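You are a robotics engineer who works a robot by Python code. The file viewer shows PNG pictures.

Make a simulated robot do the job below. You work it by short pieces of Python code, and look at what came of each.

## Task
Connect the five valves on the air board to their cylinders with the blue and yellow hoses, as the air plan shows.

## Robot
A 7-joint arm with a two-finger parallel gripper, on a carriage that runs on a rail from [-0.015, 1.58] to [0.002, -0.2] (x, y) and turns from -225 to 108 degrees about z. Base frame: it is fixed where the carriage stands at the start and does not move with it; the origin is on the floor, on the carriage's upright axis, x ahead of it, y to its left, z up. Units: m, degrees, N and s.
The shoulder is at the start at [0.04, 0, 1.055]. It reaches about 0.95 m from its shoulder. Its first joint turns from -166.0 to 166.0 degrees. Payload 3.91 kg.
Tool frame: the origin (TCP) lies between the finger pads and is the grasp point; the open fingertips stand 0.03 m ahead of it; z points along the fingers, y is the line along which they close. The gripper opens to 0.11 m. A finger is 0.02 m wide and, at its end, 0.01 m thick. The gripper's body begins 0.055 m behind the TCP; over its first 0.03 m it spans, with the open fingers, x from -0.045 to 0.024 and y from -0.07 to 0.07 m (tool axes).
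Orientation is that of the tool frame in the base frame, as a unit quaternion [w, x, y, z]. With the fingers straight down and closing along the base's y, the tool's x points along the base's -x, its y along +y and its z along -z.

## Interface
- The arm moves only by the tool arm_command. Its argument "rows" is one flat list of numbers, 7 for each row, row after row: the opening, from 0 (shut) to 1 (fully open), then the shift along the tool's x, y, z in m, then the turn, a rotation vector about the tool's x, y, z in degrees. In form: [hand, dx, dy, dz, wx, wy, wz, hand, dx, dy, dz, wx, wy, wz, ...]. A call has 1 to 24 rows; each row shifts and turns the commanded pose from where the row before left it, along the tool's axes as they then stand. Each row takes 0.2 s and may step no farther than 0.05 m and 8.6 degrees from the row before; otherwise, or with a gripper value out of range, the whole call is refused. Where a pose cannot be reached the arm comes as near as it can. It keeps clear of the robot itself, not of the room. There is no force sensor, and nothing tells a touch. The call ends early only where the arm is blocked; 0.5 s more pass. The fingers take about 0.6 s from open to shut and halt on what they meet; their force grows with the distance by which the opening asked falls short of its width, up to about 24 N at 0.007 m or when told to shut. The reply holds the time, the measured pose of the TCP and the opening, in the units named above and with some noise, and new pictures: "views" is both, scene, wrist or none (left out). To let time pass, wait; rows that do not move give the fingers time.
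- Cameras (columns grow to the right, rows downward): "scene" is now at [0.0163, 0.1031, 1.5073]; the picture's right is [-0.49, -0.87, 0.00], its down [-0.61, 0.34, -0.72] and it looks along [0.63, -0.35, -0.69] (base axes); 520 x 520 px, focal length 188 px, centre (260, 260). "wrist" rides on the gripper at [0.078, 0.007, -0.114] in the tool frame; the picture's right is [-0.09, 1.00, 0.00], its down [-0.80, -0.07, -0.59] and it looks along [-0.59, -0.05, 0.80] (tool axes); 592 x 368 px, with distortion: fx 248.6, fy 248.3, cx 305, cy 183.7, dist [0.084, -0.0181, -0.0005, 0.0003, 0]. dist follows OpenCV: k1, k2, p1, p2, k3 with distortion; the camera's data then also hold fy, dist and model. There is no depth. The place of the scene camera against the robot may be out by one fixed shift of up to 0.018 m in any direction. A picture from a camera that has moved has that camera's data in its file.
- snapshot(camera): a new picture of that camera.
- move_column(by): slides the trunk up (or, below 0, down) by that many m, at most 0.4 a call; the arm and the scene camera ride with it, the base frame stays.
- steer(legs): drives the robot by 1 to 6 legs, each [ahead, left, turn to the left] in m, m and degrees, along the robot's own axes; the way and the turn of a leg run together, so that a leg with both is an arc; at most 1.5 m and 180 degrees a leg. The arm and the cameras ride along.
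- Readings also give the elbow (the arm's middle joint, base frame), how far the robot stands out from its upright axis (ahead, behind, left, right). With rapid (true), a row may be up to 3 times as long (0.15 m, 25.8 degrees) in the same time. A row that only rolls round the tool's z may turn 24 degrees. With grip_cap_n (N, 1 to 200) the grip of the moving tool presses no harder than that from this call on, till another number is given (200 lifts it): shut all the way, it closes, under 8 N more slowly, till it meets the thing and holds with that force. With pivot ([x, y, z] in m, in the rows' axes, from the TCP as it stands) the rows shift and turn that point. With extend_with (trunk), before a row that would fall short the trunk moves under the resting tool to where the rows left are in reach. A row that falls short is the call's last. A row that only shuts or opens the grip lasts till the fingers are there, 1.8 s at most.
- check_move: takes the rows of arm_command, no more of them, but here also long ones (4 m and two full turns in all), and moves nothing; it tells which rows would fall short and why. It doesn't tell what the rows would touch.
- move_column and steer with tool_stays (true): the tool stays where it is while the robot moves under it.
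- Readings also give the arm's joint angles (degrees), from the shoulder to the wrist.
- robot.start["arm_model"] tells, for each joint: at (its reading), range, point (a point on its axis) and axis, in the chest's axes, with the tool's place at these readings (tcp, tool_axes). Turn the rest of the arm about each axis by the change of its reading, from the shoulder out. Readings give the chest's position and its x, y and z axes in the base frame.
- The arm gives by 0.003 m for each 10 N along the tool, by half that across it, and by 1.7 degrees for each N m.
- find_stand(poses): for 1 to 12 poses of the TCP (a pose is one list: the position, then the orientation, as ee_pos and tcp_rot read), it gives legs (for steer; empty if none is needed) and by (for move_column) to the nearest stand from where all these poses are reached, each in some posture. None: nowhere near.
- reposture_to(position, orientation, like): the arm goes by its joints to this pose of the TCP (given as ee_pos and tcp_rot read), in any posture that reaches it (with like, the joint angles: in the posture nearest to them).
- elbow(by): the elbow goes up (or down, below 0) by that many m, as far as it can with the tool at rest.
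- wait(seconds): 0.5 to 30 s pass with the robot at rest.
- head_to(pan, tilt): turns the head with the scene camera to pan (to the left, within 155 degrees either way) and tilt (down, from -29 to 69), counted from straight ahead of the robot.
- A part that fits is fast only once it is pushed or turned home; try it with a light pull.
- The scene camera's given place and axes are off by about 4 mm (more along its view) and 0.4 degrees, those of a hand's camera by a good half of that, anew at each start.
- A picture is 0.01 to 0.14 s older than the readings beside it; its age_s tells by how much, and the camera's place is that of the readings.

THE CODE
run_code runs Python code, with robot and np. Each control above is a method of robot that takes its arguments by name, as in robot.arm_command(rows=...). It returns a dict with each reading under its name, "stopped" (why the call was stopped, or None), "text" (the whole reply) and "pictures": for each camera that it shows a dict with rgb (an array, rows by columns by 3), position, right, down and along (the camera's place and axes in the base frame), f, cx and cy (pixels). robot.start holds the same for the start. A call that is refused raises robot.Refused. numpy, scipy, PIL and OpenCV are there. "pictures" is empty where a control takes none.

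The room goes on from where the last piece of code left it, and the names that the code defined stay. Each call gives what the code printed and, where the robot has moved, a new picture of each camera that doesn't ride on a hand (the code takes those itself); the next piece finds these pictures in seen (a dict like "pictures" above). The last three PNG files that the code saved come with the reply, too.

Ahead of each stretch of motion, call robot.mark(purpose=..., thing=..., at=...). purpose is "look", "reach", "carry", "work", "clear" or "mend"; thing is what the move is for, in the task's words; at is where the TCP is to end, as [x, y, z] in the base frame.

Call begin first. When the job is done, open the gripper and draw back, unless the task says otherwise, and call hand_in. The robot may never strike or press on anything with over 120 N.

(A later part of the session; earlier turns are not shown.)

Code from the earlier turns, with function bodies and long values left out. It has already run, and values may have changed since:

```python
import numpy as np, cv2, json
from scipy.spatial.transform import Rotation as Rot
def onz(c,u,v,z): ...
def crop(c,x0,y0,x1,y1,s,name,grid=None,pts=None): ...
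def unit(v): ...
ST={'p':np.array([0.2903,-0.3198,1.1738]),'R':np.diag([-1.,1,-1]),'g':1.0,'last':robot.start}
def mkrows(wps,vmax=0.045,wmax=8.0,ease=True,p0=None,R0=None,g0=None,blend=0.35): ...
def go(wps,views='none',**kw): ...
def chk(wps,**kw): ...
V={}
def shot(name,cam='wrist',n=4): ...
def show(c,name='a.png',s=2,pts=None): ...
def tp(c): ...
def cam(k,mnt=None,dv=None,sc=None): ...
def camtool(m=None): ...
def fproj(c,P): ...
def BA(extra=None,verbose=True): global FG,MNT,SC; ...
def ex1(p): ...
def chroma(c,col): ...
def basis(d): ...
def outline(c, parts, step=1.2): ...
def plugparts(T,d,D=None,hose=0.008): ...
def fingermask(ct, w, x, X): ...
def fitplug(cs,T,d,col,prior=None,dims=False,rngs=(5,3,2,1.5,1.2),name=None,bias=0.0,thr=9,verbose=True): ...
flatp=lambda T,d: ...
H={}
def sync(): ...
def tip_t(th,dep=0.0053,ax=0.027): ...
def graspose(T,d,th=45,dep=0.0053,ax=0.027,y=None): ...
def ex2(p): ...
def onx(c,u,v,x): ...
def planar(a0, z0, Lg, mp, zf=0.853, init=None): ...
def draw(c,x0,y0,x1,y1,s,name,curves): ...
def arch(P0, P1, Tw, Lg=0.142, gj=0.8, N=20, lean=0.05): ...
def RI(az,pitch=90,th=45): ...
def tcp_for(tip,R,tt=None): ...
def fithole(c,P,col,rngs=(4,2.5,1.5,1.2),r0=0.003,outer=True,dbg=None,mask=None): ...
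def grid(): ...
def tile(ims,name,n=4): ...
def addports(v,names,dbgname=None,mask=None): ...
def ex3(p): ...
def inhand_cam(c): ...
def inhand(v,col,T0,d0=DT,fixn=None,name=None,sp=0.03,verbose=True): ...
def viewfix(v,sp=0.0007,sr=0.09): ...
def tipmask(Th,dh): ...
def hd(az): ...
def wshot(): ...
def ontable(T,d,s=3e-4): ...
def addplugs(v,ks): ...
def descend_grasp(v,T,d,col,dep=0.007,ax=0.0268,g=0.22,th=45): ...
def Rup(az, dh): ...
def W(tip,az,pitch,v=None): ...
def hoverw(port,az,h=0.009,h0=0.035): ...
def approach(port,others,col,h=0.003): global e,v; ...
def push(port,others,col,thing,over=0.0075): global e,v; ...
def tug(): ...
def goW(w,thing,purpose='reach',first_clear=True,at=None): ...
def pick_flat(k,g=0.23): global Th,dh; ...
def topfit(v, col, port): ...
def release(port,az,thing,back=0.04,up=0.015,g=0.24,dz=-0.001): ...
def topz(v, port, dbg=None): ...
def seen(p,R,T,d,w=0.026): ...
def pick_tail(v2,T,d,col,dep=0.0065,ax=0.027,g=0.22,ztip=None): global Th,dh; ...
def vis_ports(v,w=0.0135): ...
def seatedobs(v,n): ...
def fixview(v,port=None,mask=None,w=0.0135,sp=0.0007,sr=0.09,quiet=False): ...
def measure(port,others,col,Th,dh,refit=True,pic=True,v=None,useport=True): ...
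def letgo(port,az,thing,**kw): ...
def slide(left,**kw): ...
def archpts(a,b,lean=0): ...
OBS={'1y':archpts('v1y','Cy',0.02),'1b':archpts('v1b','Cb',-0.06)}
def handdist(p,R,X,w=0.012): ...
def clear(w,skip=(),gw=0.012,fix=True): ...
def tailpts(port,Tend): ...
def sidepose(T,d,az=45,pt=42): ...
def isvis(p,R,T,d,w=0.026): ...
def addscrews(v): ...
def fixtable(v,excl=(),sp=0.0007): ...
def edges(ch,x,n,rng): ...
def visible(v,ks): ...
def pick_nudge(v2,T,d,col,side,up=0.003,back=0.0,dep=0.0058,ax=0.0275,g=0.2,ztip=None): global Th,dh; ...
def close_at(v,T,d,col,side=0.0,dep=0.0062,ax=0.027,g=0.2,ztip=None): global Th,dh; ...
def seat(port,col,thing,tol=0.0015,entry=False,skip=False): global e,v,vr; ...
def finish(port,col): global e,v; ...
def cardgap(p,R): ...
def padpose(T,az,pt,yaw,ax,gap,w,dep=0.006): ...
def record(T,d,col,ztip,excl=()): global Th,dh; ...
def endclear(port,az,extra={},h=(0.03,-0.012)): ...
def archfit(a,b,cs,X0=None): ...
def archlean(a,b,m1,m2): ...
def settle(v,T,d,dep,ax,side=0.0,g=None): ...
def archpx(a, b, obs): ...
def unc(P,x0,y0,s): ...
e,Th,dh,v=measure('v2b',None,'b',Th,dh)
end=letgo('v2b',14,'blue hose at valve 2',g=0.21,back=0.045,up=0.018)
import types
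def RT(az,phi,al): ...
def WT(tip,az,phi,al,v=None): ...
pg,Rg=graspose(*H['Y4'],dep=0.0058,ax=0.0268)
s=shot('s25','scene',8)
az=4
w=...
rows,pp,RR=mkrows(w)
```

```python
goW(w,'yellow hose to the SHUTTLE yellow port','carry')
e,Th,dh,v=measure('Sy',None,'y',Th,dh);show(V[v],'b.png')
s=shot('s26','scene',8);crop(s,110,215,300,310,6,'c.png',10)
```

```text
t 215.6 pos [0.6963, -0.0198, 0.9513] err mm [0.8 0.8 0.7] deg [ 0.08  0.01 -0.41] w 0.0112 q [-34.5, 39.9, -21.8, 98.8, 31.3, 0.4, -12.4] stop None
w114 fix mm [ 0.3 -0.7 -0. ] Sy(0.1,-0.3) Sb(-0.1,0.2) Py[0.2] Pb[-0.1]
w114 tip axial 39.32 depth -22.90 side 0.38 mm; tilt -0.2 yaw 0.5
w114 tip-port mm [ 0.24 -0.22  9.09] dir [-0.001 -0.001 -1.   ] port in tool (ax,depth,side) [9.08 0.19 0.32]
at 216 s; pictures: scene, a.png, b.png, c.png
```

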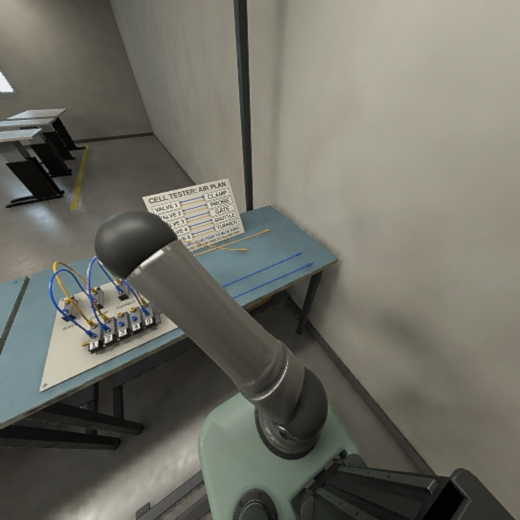

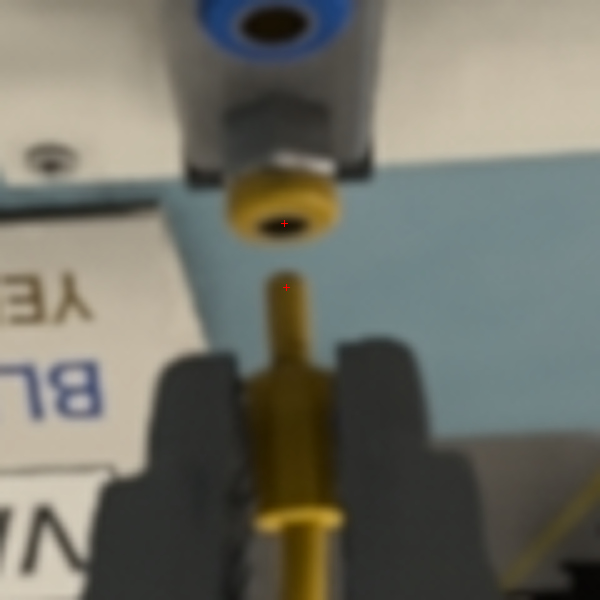

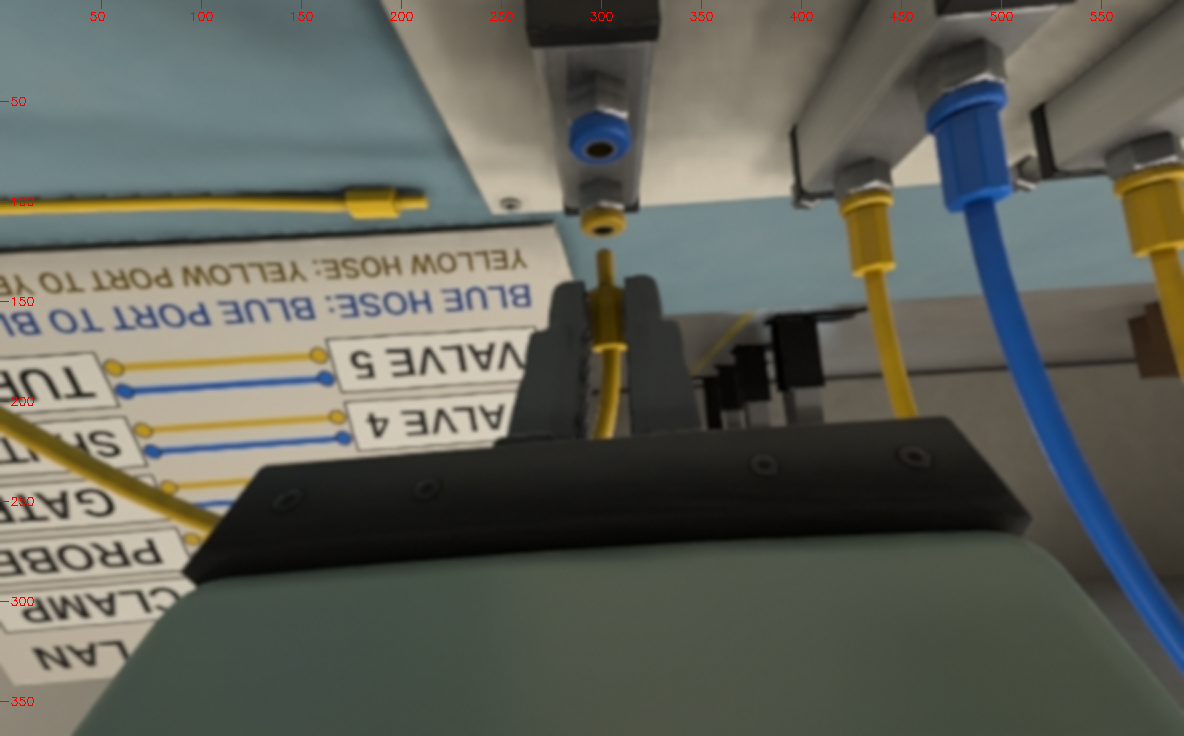

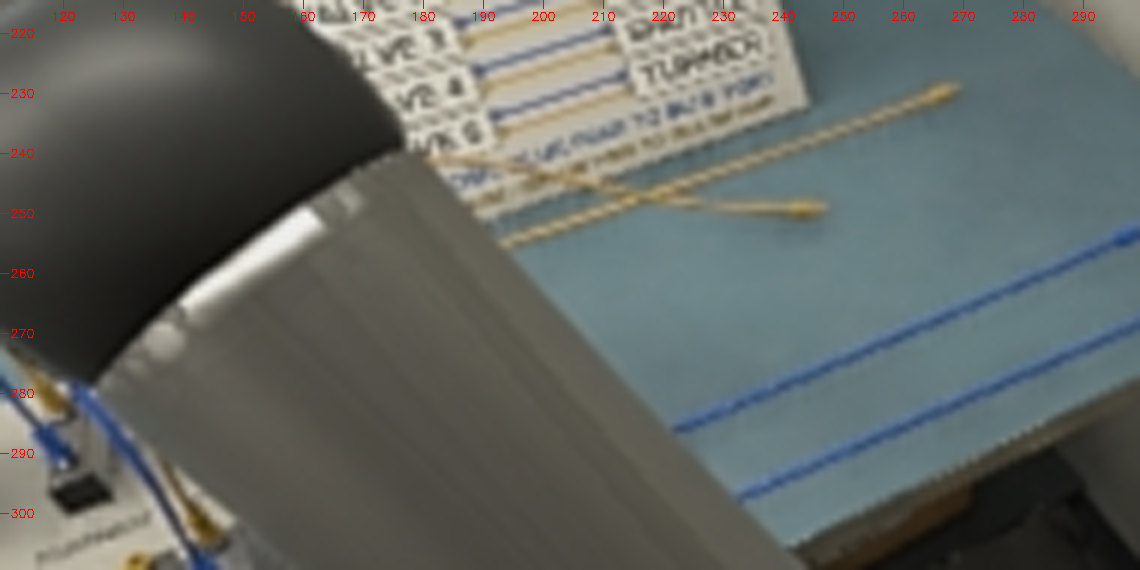

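```python
seat('Sy','y','yellow hose into the SHUTTLE yellow port')
end=letgo('Sy',4,'yellow hose at SHUTTLE',back=0.03)
s=shot('s27','scene',8);c=cam('s27');T=onz(c,247.2,249.0,0.8535);print(T)
d=unit(hd(-100)-[0,0,0.27]);OBS['tail']=tailpts('Sy',T+[0.01,0,0])
ps,Rs_=sidepose(T,d);ps=ps+[0,0.0,0.01]
w=[(end,None,0.24,0.03),([0.64,-0.12,0.985],RI(20,75),0.24),(ps,Rs_,0.24)]
clear(w,gw=0.026,skip=('Sy',));chk(w);print(ps,isvis(ps,Rs_,T,d));crop(s,190,225,280,275,10,'b.png',10,fproj(c,T))
```

```text
t 216.4 pos [0.6949, -0.0198, 0.9453] err mm [-0.4  0.6  0.8] deg [ 0.19 -0.09 -0.37] w 0.0112 q [-34.2, 40.2, -21.2, 99.2, 31.2, -0.5, -12.4] stop None
w115 fix mm [-0.2 -0.3  1.1] Sb(-0.2,0.1) Sy(0.1,0.2) Py[0.1] Pb[0.1]
w115 tip-port mm [-0.72  0.63  3.54] dir [ 0.001 -0.    -1.   ] port in tool (ax,depth,side) [ 3.55 -0.69 -0.64]
t 217.8 pos [0.6944, -0.0207, 0.9309] err mm [-1.4  0.1  9.7] deg [ 0.07 -0.45 -0.05] w 0.0112 q [-31.7, 41.5, -18.0, 99.3, 30.4, -3.1, -12.7] stop None
w116 fix mm [ 0.2 -0.2  0.5] Sb(-0.0,0.1) Py[0.1] Pb[-0.1]
w116 tip-port mm [ -0.08  -0.04 -11.72] dir [ 0.007 -0.001 -1.   ] port in tool (ax,depth,side) [-11.72  -0.13  -0.09]
depth by reading 10.9, top 20.0
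t 218.6 pos [0.6949, -0.0207, 0.9313] err mm [-0.9  0.1  1. ] deg [ 0.15  0.38 -0.01] w 0.0112 q [-32.0, 41.4, -18.5, 98.9, 30.4, -1.7, -12.7] stop None
w117 fix mm [0.2 0.  0.2] Sb(-0.0,0.0) Py[0.1] Pb[-0.1]
w117 tip-port mm [ -0.25  -0.05 -11.57] dir [-0.008 -0.    -1.   ] port in tool (ax,depth,side) [-11.58  -0.13  -0.07]
after pull: moved 0.1 mm, top 20.3
t 219.1 pos [0.6963, -0.0207, 0.9307] err mm [0.5 0.1 1.4] deg [ 0.14  0.53 -0.01] w 0.0259 q [-31.8, 41.4, -18.5, 98.7, 30.3, -1.5, -12.7] stop None
w118 fix mm [ 0.1 -0.9  0.4] Sb(-0.1,0.1) Py[0.1] Pb[-0.0]
top after release 20.3
[ 0.6944 -0.4136  0.8535]
{'5y': '37mm back @0/31 (end 338)', '2b': '36mm body @0/31 (end 351)', 'tail': '6mm tip @0/31 (end 78)', 'ports': '12mm tip @1/31 (end 279)'}
11 every row is in reach
[ 0.6344 -0.3536  0.9755] (np.float64(1.0), 26.0, array([226., 118.]))
at 219 s; pictures: scene, a.png, c.png, b.png
```

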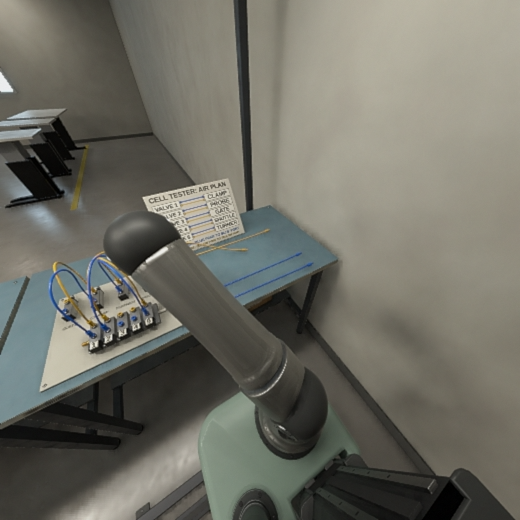

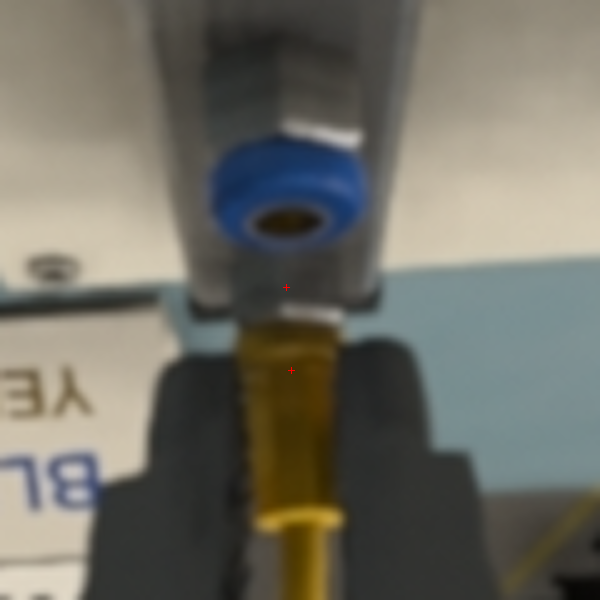

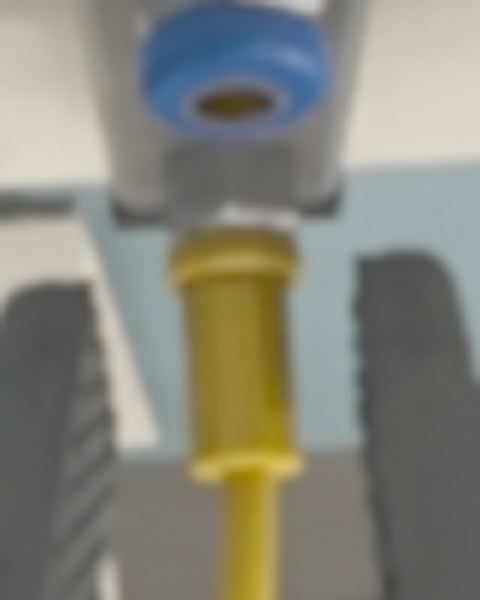

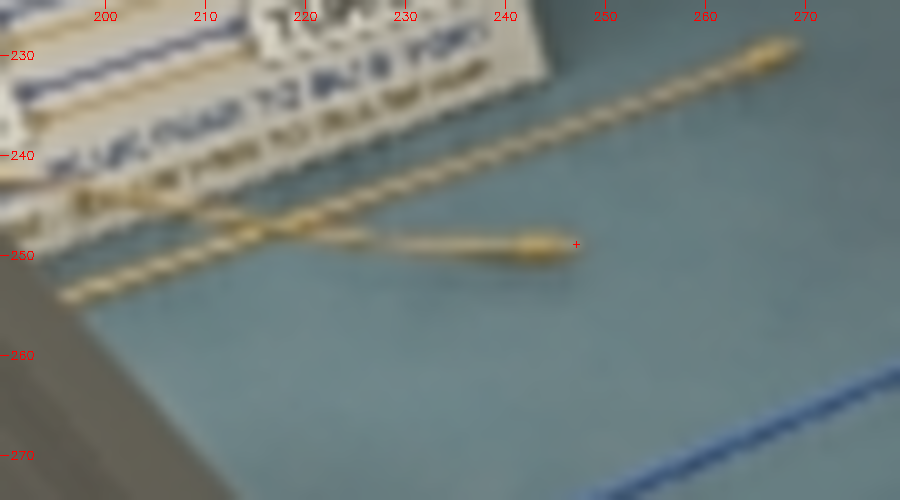

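```python
go(w[:1],ease=False);goW(w[1:],'yellow hose, free end',at=T+[0,0.03,0.03])
v1=wshot();show(V[v1],'a.png',pts=fproj(cam(v1),T));fixtable(v1,())
```

```text
t 220.0 pos [0.6674, -0.0227, 0.9453] err mm [1.5 0.2 0. ] deg [0.25 0.38 0.04] w 0.0259 q [-34.0, 36.7, -19.4, 105.1, 30.2, -3.3, -12.6] stop None
t 222.3 pos [0.6358, -0.3531, 0.9755] err mm [1.4 0.5 0. ] deg [ 0.22  0.07 -0.08] w 0.0259 q [11.1, 42.3, -4.4, 75.1, 0.7, 64.4, -59.7] stop None
['B3'] 1
at 222 s; pictures: scene, a.png
```

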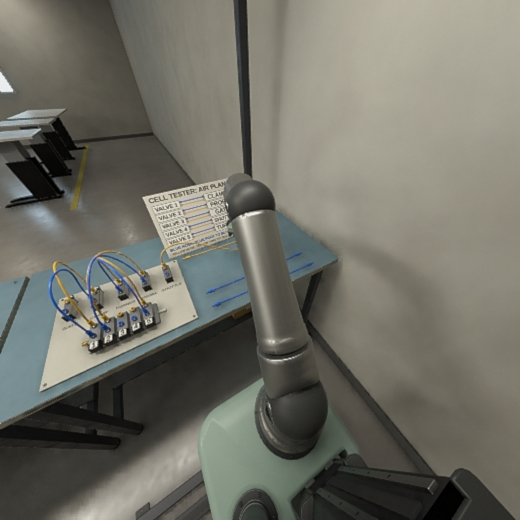

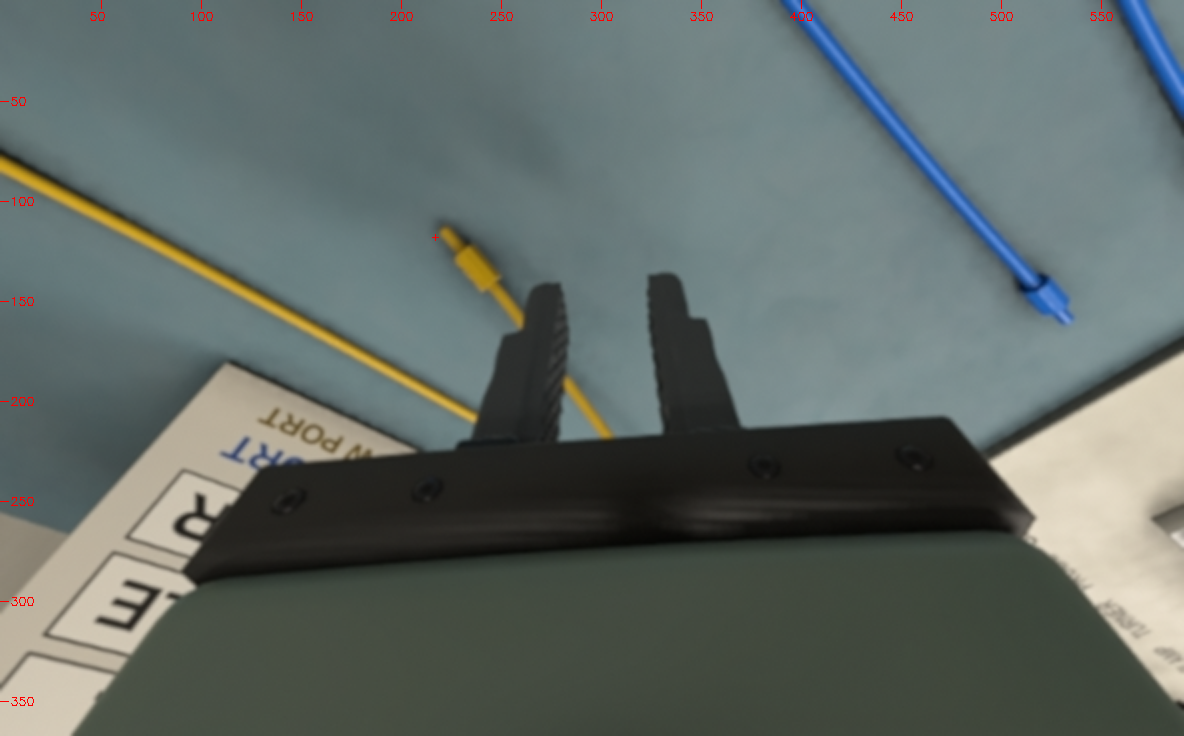

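```python
T=onz(cam(v1),220.5,114,0.8535);print(T)
T,d=fitplug([cam(v1)],T,d,'y',lambda T,d:ontable(T,d)+[(np.degrees(np.arctan2(d[1],d[0]))+101)/3,(d[2]+.27)/.03],rngs=(2,1.5,1.2),name='c.png')
pg,Rg=graspose(T,d);print(cardgap(pg,Rg));r=go([(pg+[0,0,0.035],Rg,0.22)])
v2=wshot();fixtable(v2,());show(V[v2],'a.png')
T,d=fitplug([cam(v1),cam(v2)],T,d,'y',ontable,rngs=(3,2,1.5,1.2),name='b.png')
```

```text
[ 0.6887 -0.4134  0.8535]
T [ 0.6889 -0.4125  0.8531] d [-0.1627 -0.955  -0.248 ] az -99.7 pitch 14.4 n [62] rms 0.19 
0.082
t 224.1 pos [0.6944, -0.3789, 0.9206] err mm [-0.2 -0.1  0.4] deg [ 0.47  0.37 -0.2 ] w 0.0249 q [1.8, 57.6, -9.9, 60.2, -24.0, 66.3, -77.3] stop None
[] 0
T [ 0.6888 -0.4115  0.8536] d [-0.1678 -0.9546 -0.2462] az -100.0 pitch 14.3 n [64, 79] rms 0.27
at 224 s; pictures: scene, c.png, a.png, b.png
```

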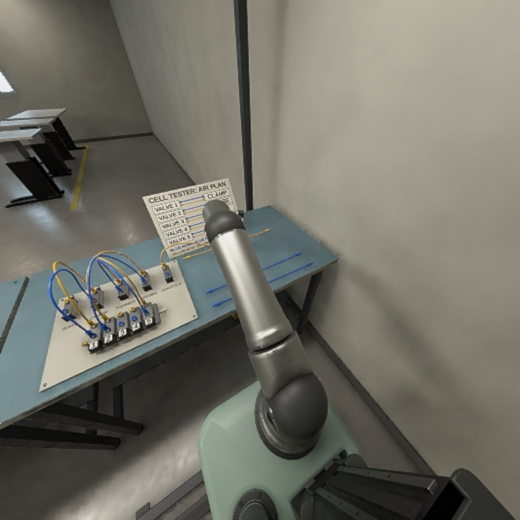

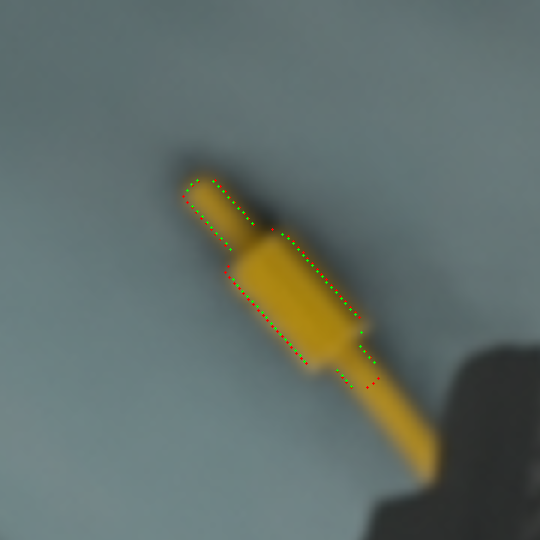

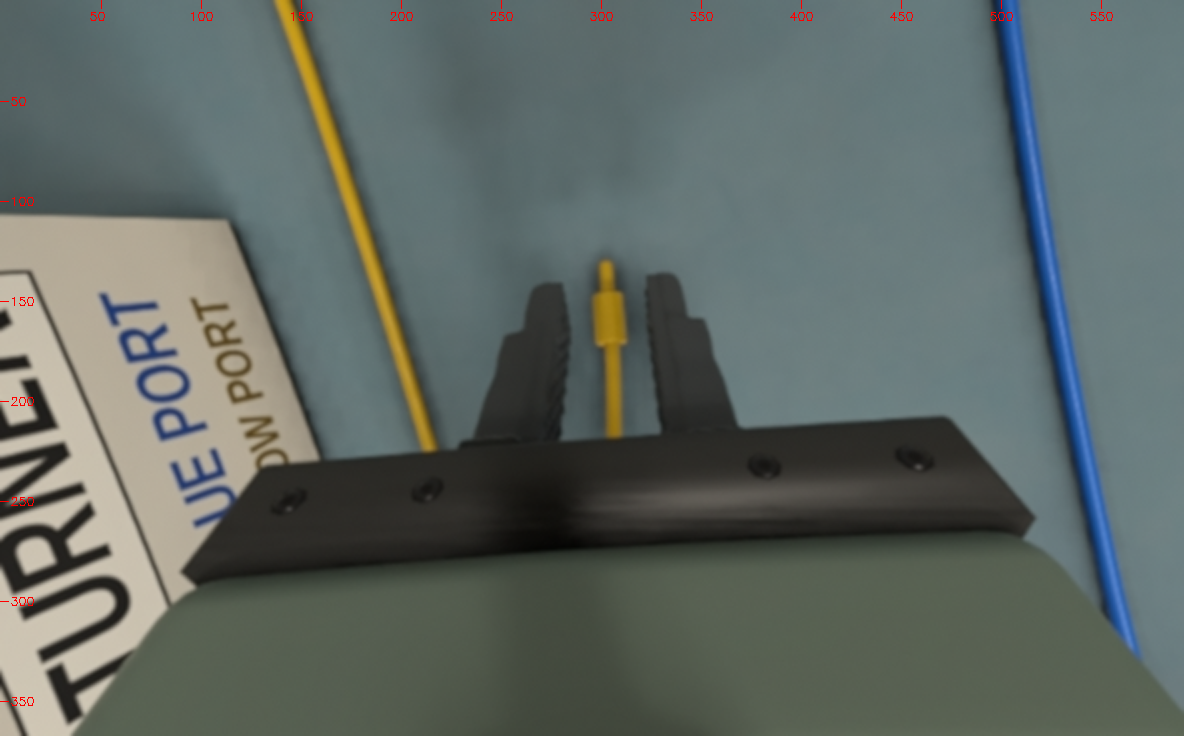

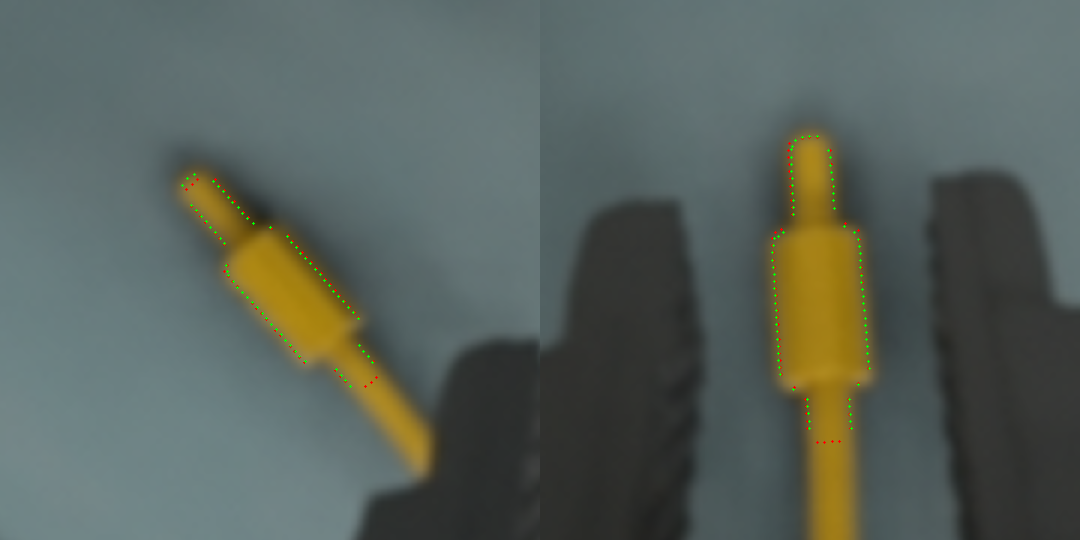

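```python
pick_tail(v2,T,d,'y',dep=0.0062,ax=0.0272,g=0.22,ztip=0.8535)
del OBS['tail']
s=shot('s28','scene',8);crop(s,30,230,180,370,7,'c.png',10)
c=cam('s28');draw(c,30,230,180,370,7,'a.png',list(OBS.values()))
```

```text
t 225.1 pos [0.6943, -0.3772, 0.8842] err mm [-1.  -0.2 -0.3] deg [ 0.66  0.38 -0.08] w 0.0249 q [1.5, 60.3, -10.0, 60.7, -24.2, 63.6, -75.4] stop None
grasp err mm [-0.5  0.1 -0.6]
t 225.6 pos [0.6942, -0.377, 0.8843] err mm [-1.1  0.  -0.2] deg [ 0.38 -0.15  0.07] w 0.0111 q [1.3, 60.1, -10.2, 61.3, -24.4, 62.9, -74.9] stop None
T [ 0.6885 -0.4118  0.8535] d [-0.1695 -0.9547 -0.2445] az -100.1 pitch 14.2 n [102] rms 0.47 
in hand: axial 42.1 depth -21.3 side 0.1 tilt 0.5 yaw 0.2 []
at 226 s; pictures: scene, b.png, c.png, a.png
```

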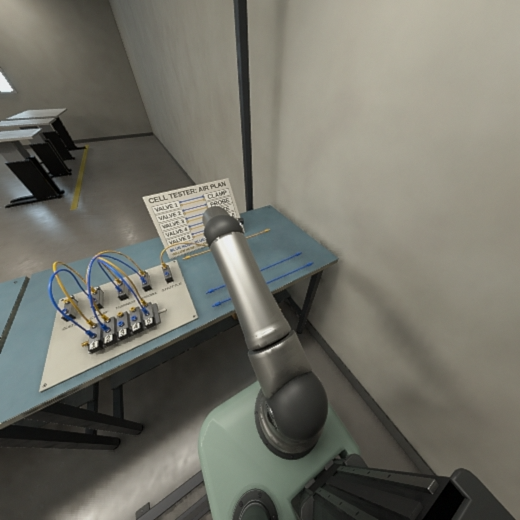

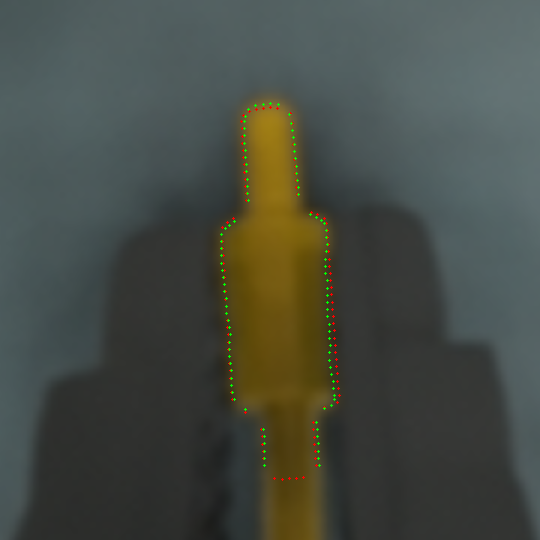

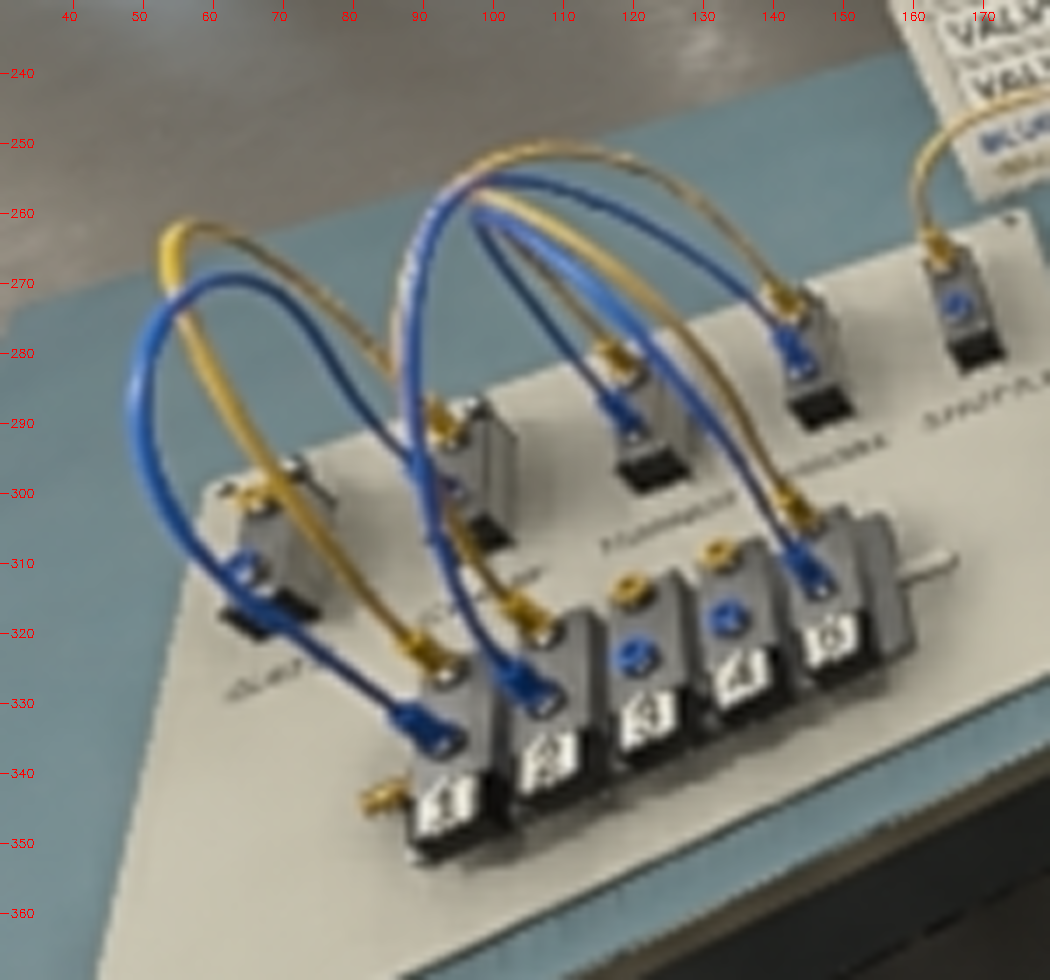

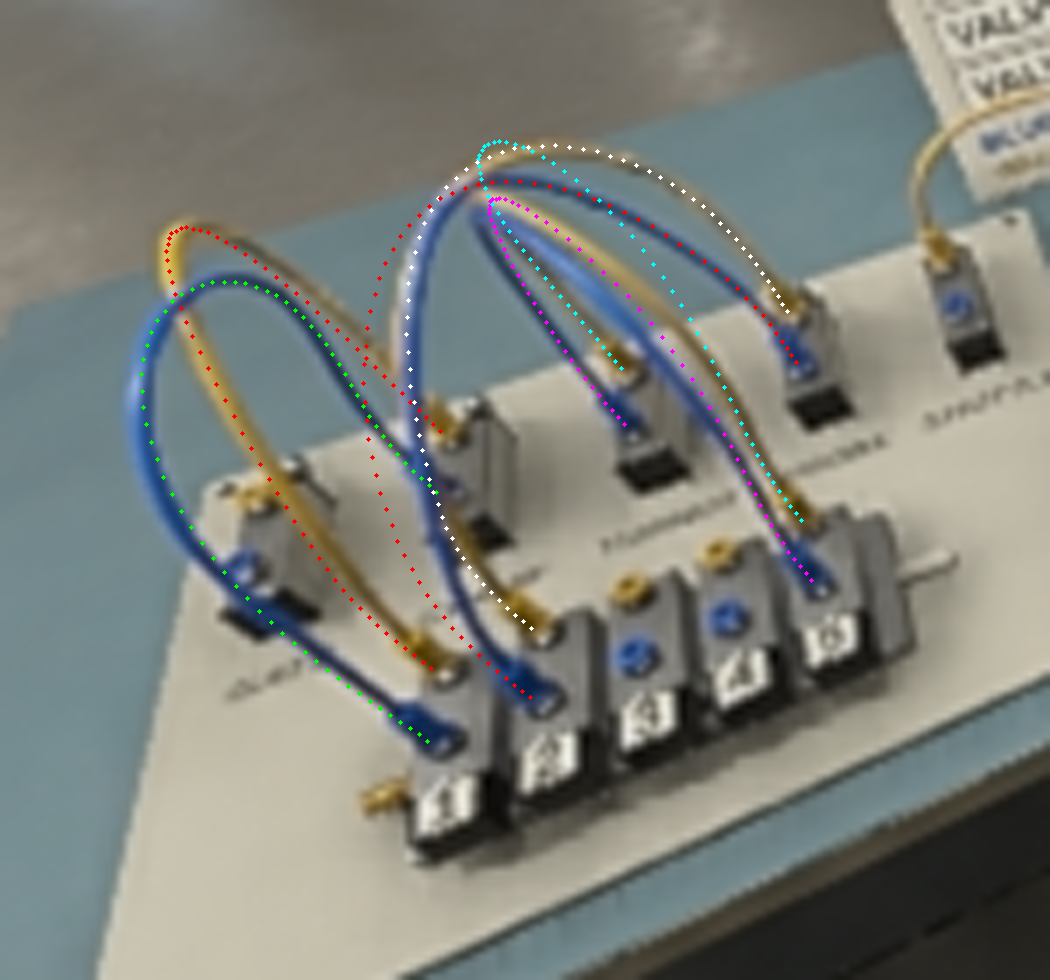

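```python
OBS['2b']=archpx('v2b','Pb',[(c,unc([(470,625),(437,530),(413,400),(415,280),(450,200),(510,178),(600,205),(700,270)],30,230,7))])
OBS['5y']=archpx('v5y','Ty',[(c,unc([(755,440),(710,350),(650,290),(570,225),(490,192),(530,265),(570,310)],30,230,7))])
OBS['5b']=archpx('v5b','Tb',[(c,unc([(765,495),(700,395),(620,310),(550,240),(480,210),(510,280),(570,360)],30,230,7))])
draw(c,30,230,180,370,7,'a.png',list(OBS.values()))
for az in(-15,-10,-5,0,5,10): endclear('v4y',az)
for az in(-4,0):
    w=[W([0.688,-0.398,0.90],80,24,0.03),W([0.645,-0.22,1.02],62,40),W([0.585,-0.06,1.10],32,55),W([0.515,0.06,1.10],8,68),W([0.49,0.112,1.02],az,88),W([0.515,0.116,0.955],az,90,0.03)]+hoverw('v4y',az,h=0.007,h0=0.022)
    clear(w+hoverw('v4y',az,-0.012,0)[1:],skip=('v4y',))
chk(w)
```

```text
v2b Pb [ 26. -40.  -2.  13.  -1.   2.  -2.] 8.5
v5y Ty [ -2. -14.  -5.  -3.  -0.  -1.   0.] 2.4
v5b Tb [-13.  -6.  -2.   4.  -1.   1.  -1.] 3.8
v4y -15 {'1b': '30 body', '5b': '5 body', '5y': '19 tip', '2y': '9 body', '2b': '-17 body', 'ports': '15 tip'}
v4y -10 {'5b': '1 body', '5y': '17 finger', '2y': '15 body', '2b': '-17 body', 'ports': '15 tip'}
v4y -5 {'5b': '-2 body', '5y': '15 finger', '2y': '20 body', '2b': '-15 body', 'ports': '16 tip'}
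v4y 0 {'5b': '-5 body', '5y': '13 finger', '2y': '26 body', '2b': '-11 body', 'ports': '17 tip'}
v4y 5 {'5b': '-8 body', '5y': '12 finger', '2y': '32 body', '2b': '-7 body', 'ports': '16 tip'}
v4y 10 {'5b': '-11 body', '5y': '11 finger', '2b': '-3 body', 'ports': '15 tip'}
{'1y': '45mm body @64/65 (end 45)', '1b': '41mm body @64/65 (end 41)', '5b': '-2mm body @63/65 (end -2)', '5y': '15mm finger @64/65 (end 15)', '2y': '22mm body @64/65 (end 22)', '2b': '-13mm body @64/65 (end -13)', 'ports': '16mm tip @64/65 (end 16)'}
{'1b': '44mm body @62/65 (end 44)', '5b': '-5mm body @63/65 (end -5)', '5y': '14mm finger @64/65 (end 14)', '2y': '27mm body @64/65 (end 27)', '2b': '-10mm body @64/65 (end -10)', 'ports': '17mm tip @64/65 (end 17)'}
22 every row is in reach
at 226 s; pictures: scene, a.png
```

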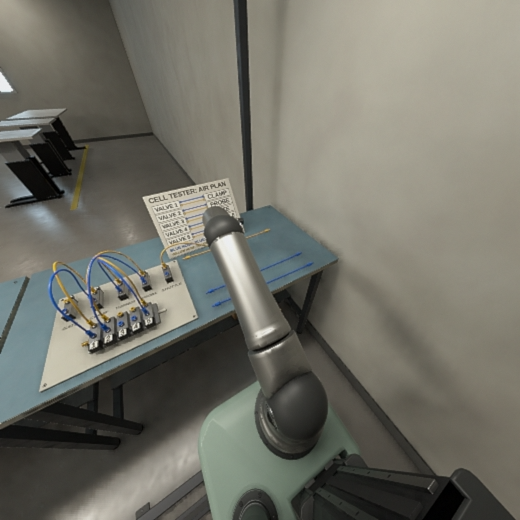

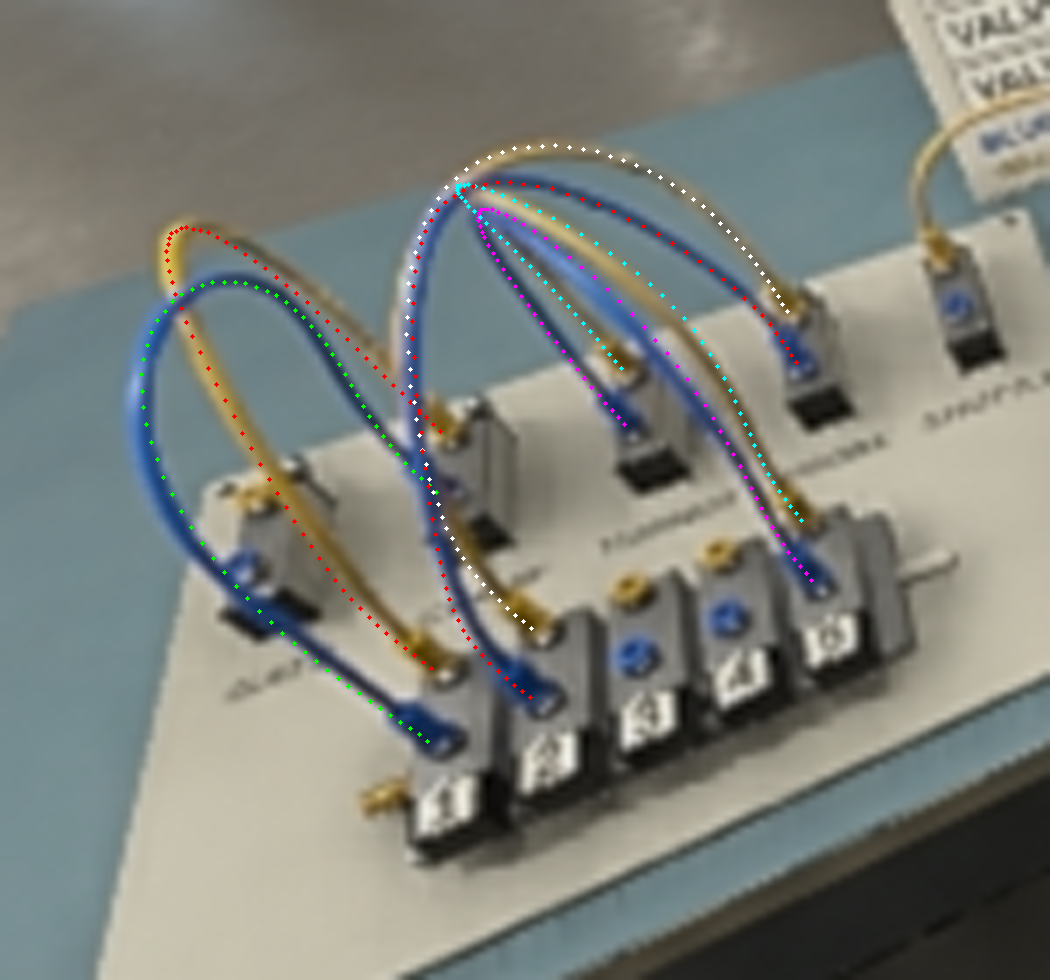

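```python
az=4
w=[W([0.688,-0.398,0.90],80,24,0.03),W([0.645,-0.22,1.02],62,40),W([0.585,-0.06,1.10],32,55),W([0.515,0.06,1.10],10,68),W([0.49,0.112,1.02],az,88),W([0.515,0.115,0.955],az,90,0.03)]+hoverw('v4y',az,h=0.007,h0=0.022)
goW(w,'yellow hose to valve 4 yellow port','carry')
e,Th,dh,v=measure('v4y',None,'y',Th,dh);show(V[v],'b.png')
s=shot('s29','scene',8);crop(s,20,220,200,370,6,'c.png',10)
```

```text
t 230.5 pos [0.5228, 0.1113, 0.9617] err mm [-2.4 -2.5  1.1] deg [0.5  0.21 0.09] w 0.0112 q [-61.6, 29.3, -23.8, 116.9, -92.4, 15.7, 127.3] stop None
w122 fix mm [-0.3  0.1  0.2] Sb(0.0,-0.1) v3y(-0.5,-1.0) v3b(-0.5,0.1) v4y(-0.1,-0.1) v4b(0.2,0.4) v1b[0.1] v2y[0.5] v2b[0.4] v5b[0.0]
w122 tip axial 41.89 depth -21.28 side 0.38 mm; tilt 0.5 yaw -0.2
w122 tip-port mm [-3.37 -2.06  8.88] dir [-0.002  0.001 -1.   ] port in tool (ax,depth,side) [ 8.91 -3.46  1.77]
at 230 s; pictures: scene, a.png, b.png, c.png
```

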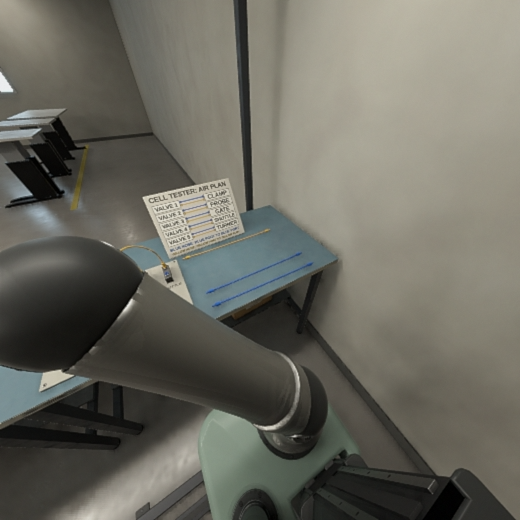

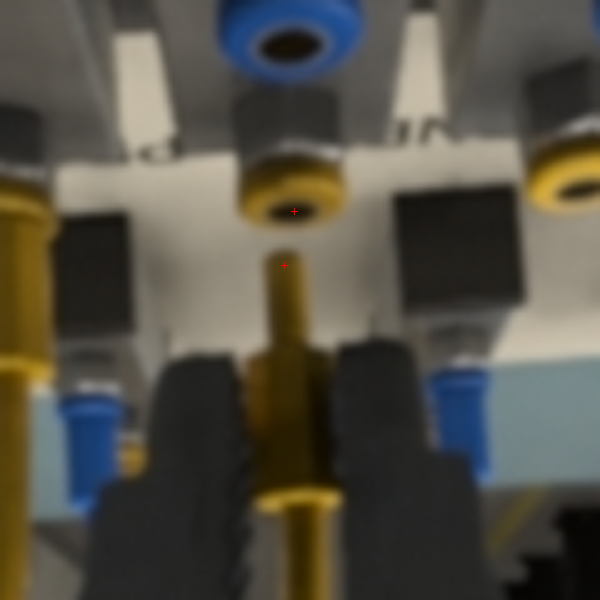

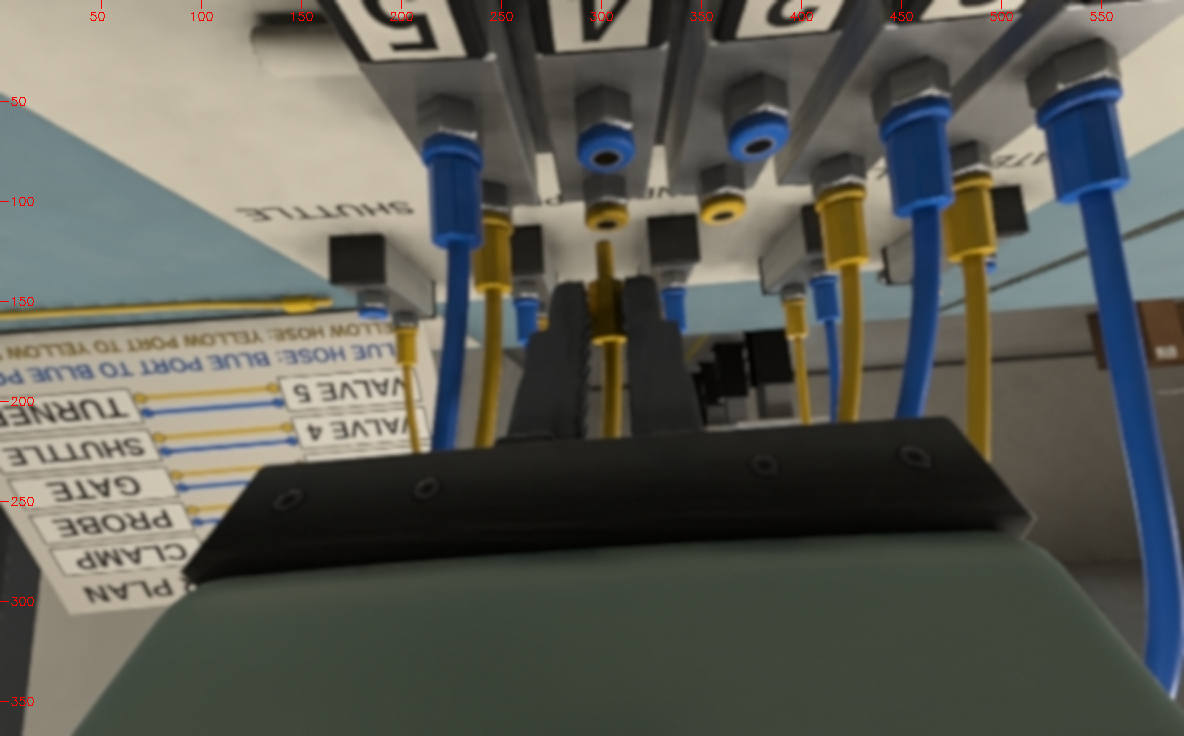

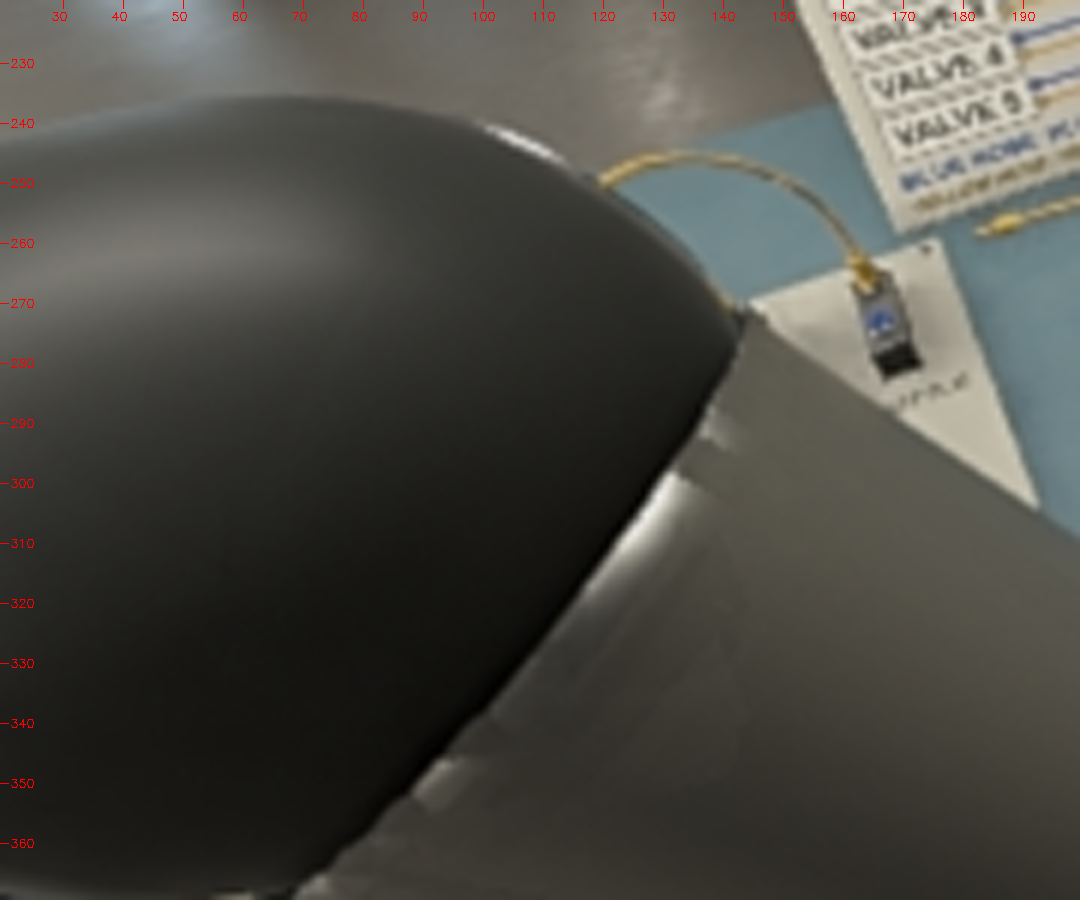

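```python
seat('v4y','y','yellow hose into valve 4 yellow port')
end=letgo('v4y',4,'yellow hose at valve 4',g=0.21,back=0.06,up=0.018)
```

```text
t 231.3 pos [0.526, 0.1142, 0.9553] err mm [-2.5 -1.7  0.6] deg [ 0.33  0.36 -0.1 ] w 0.0112 q [-61.2, 30.5, -23.7, 115.9, -92.7, 15.5, 127.9] stop None
w123 fix mm [0.5 0.1 2.2] Sb(0.2,-0.1) v3y(-0.6,-1.2) v3b(-0.3,0.3) v4b(0.2,0.3) v4y(-0.1,0.2) v1b[0.0] v2y[0.3] v2b[0.5] v5b[-0.1]
w123 tip-port mm [1.25 0.92 3.86] dir [-0.004 -0.    -1.   ] port in tool (ax,depth,side) [ 3.85  1.33 -0.84]
t 231.7 pos [0.5273, 0.1148, 0.9562] err mm [-0.2 -0.3  3.3] deg [0.34 0.36 0.15] w 0.0112 q [-61.2, 30.5, -23.7, 116.2, -93.7, 15.4, 128.8] stop None
w124 fix mm [-0.2 -0.4  0.7] Sb(0.0,0.0) v3y(-0.5,-1.1) v3b(-0.4,0.3) v4b(0.0,0.2) v4y(-0.1,0.2) v1b[0.1] v2y[0.4] v2b[0.5] v5b[0.1]
w124 tip-port mm [ 0.63 -0.08  3.02] dir [-0.004 -0.002 -1.   ] port in tool (ax,depth,side) [3.02 0.63 0.12]
t 233.0 pos [0.5257, 0.1129, 0.9401] err mm [-1.4 -2.3 10.1] deg [ 0.46 -0.41 -0.06] w 0.0112 q [-60.3, 32.4, -22.3, 116.6, -102.5, 16.9, 138.6] stop None
w125 fix mm [-0.4  0.1  0.5] Sb(0.0,0.1) v3y(-0.1,-0.5) v3b(-0.6,0.2) v4b(0.1,0.3) v2y[0.3] v2b[0.6]
w125 tip-port mm [  0.12  -0.06 -12.11] dir [ 0.009 -0.    -1.   ] port in tool (ax,depth,side) [-12.11  -0.1    0.08]
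depth by reading 13.1, top 20.2
t 233.6 pos [0.526, 0.114, 0.9411] err mm [-1.1 -1.2  2. ] deg [ 0.17  0.56 -0.04] w 0.0112 q [-60.6, 32.1, -22.9, 116.3, -98.5, 15.7, 134.4] stop None
w126 fix mm [-0.7  0.1  0.9] Sb(0.0,0.1) v3y(-0.1,-0.8) v3b(-0.5,0.3) v4b(0.0,0.2) v2y[0.5] v2b[0.6]
w126 tip-port mm [  0.07  -0.11 -12.14] dir [-0.008 -0.004 -1.   ] port in tool (ax,depth,side) [-12.14   0.06   0.11]
after pull: moved -0.0 mm, top 20.4
t 234.4 pos [0.5278, 0.1143, 0.9415] err mm [ 0.7 -0.9  3.4] deg [-0.07  0.19 -0.02] w 0.0231 q [-60.6, 32.4, -22.8, 116.0, -98.7, 16.1, 134.5] stop None
w127 fix mm [-0.   0.4 -0.1] Sb(0.1,-0.1) v3y(-0.5,-0.9) v3b(-0.5,0.2) v4b(0.2,0.1) v2y[0.3] v2b[0.5]
top after release 20.2
at 234 s; pictures: scene, b.png, a.png, c.png
```

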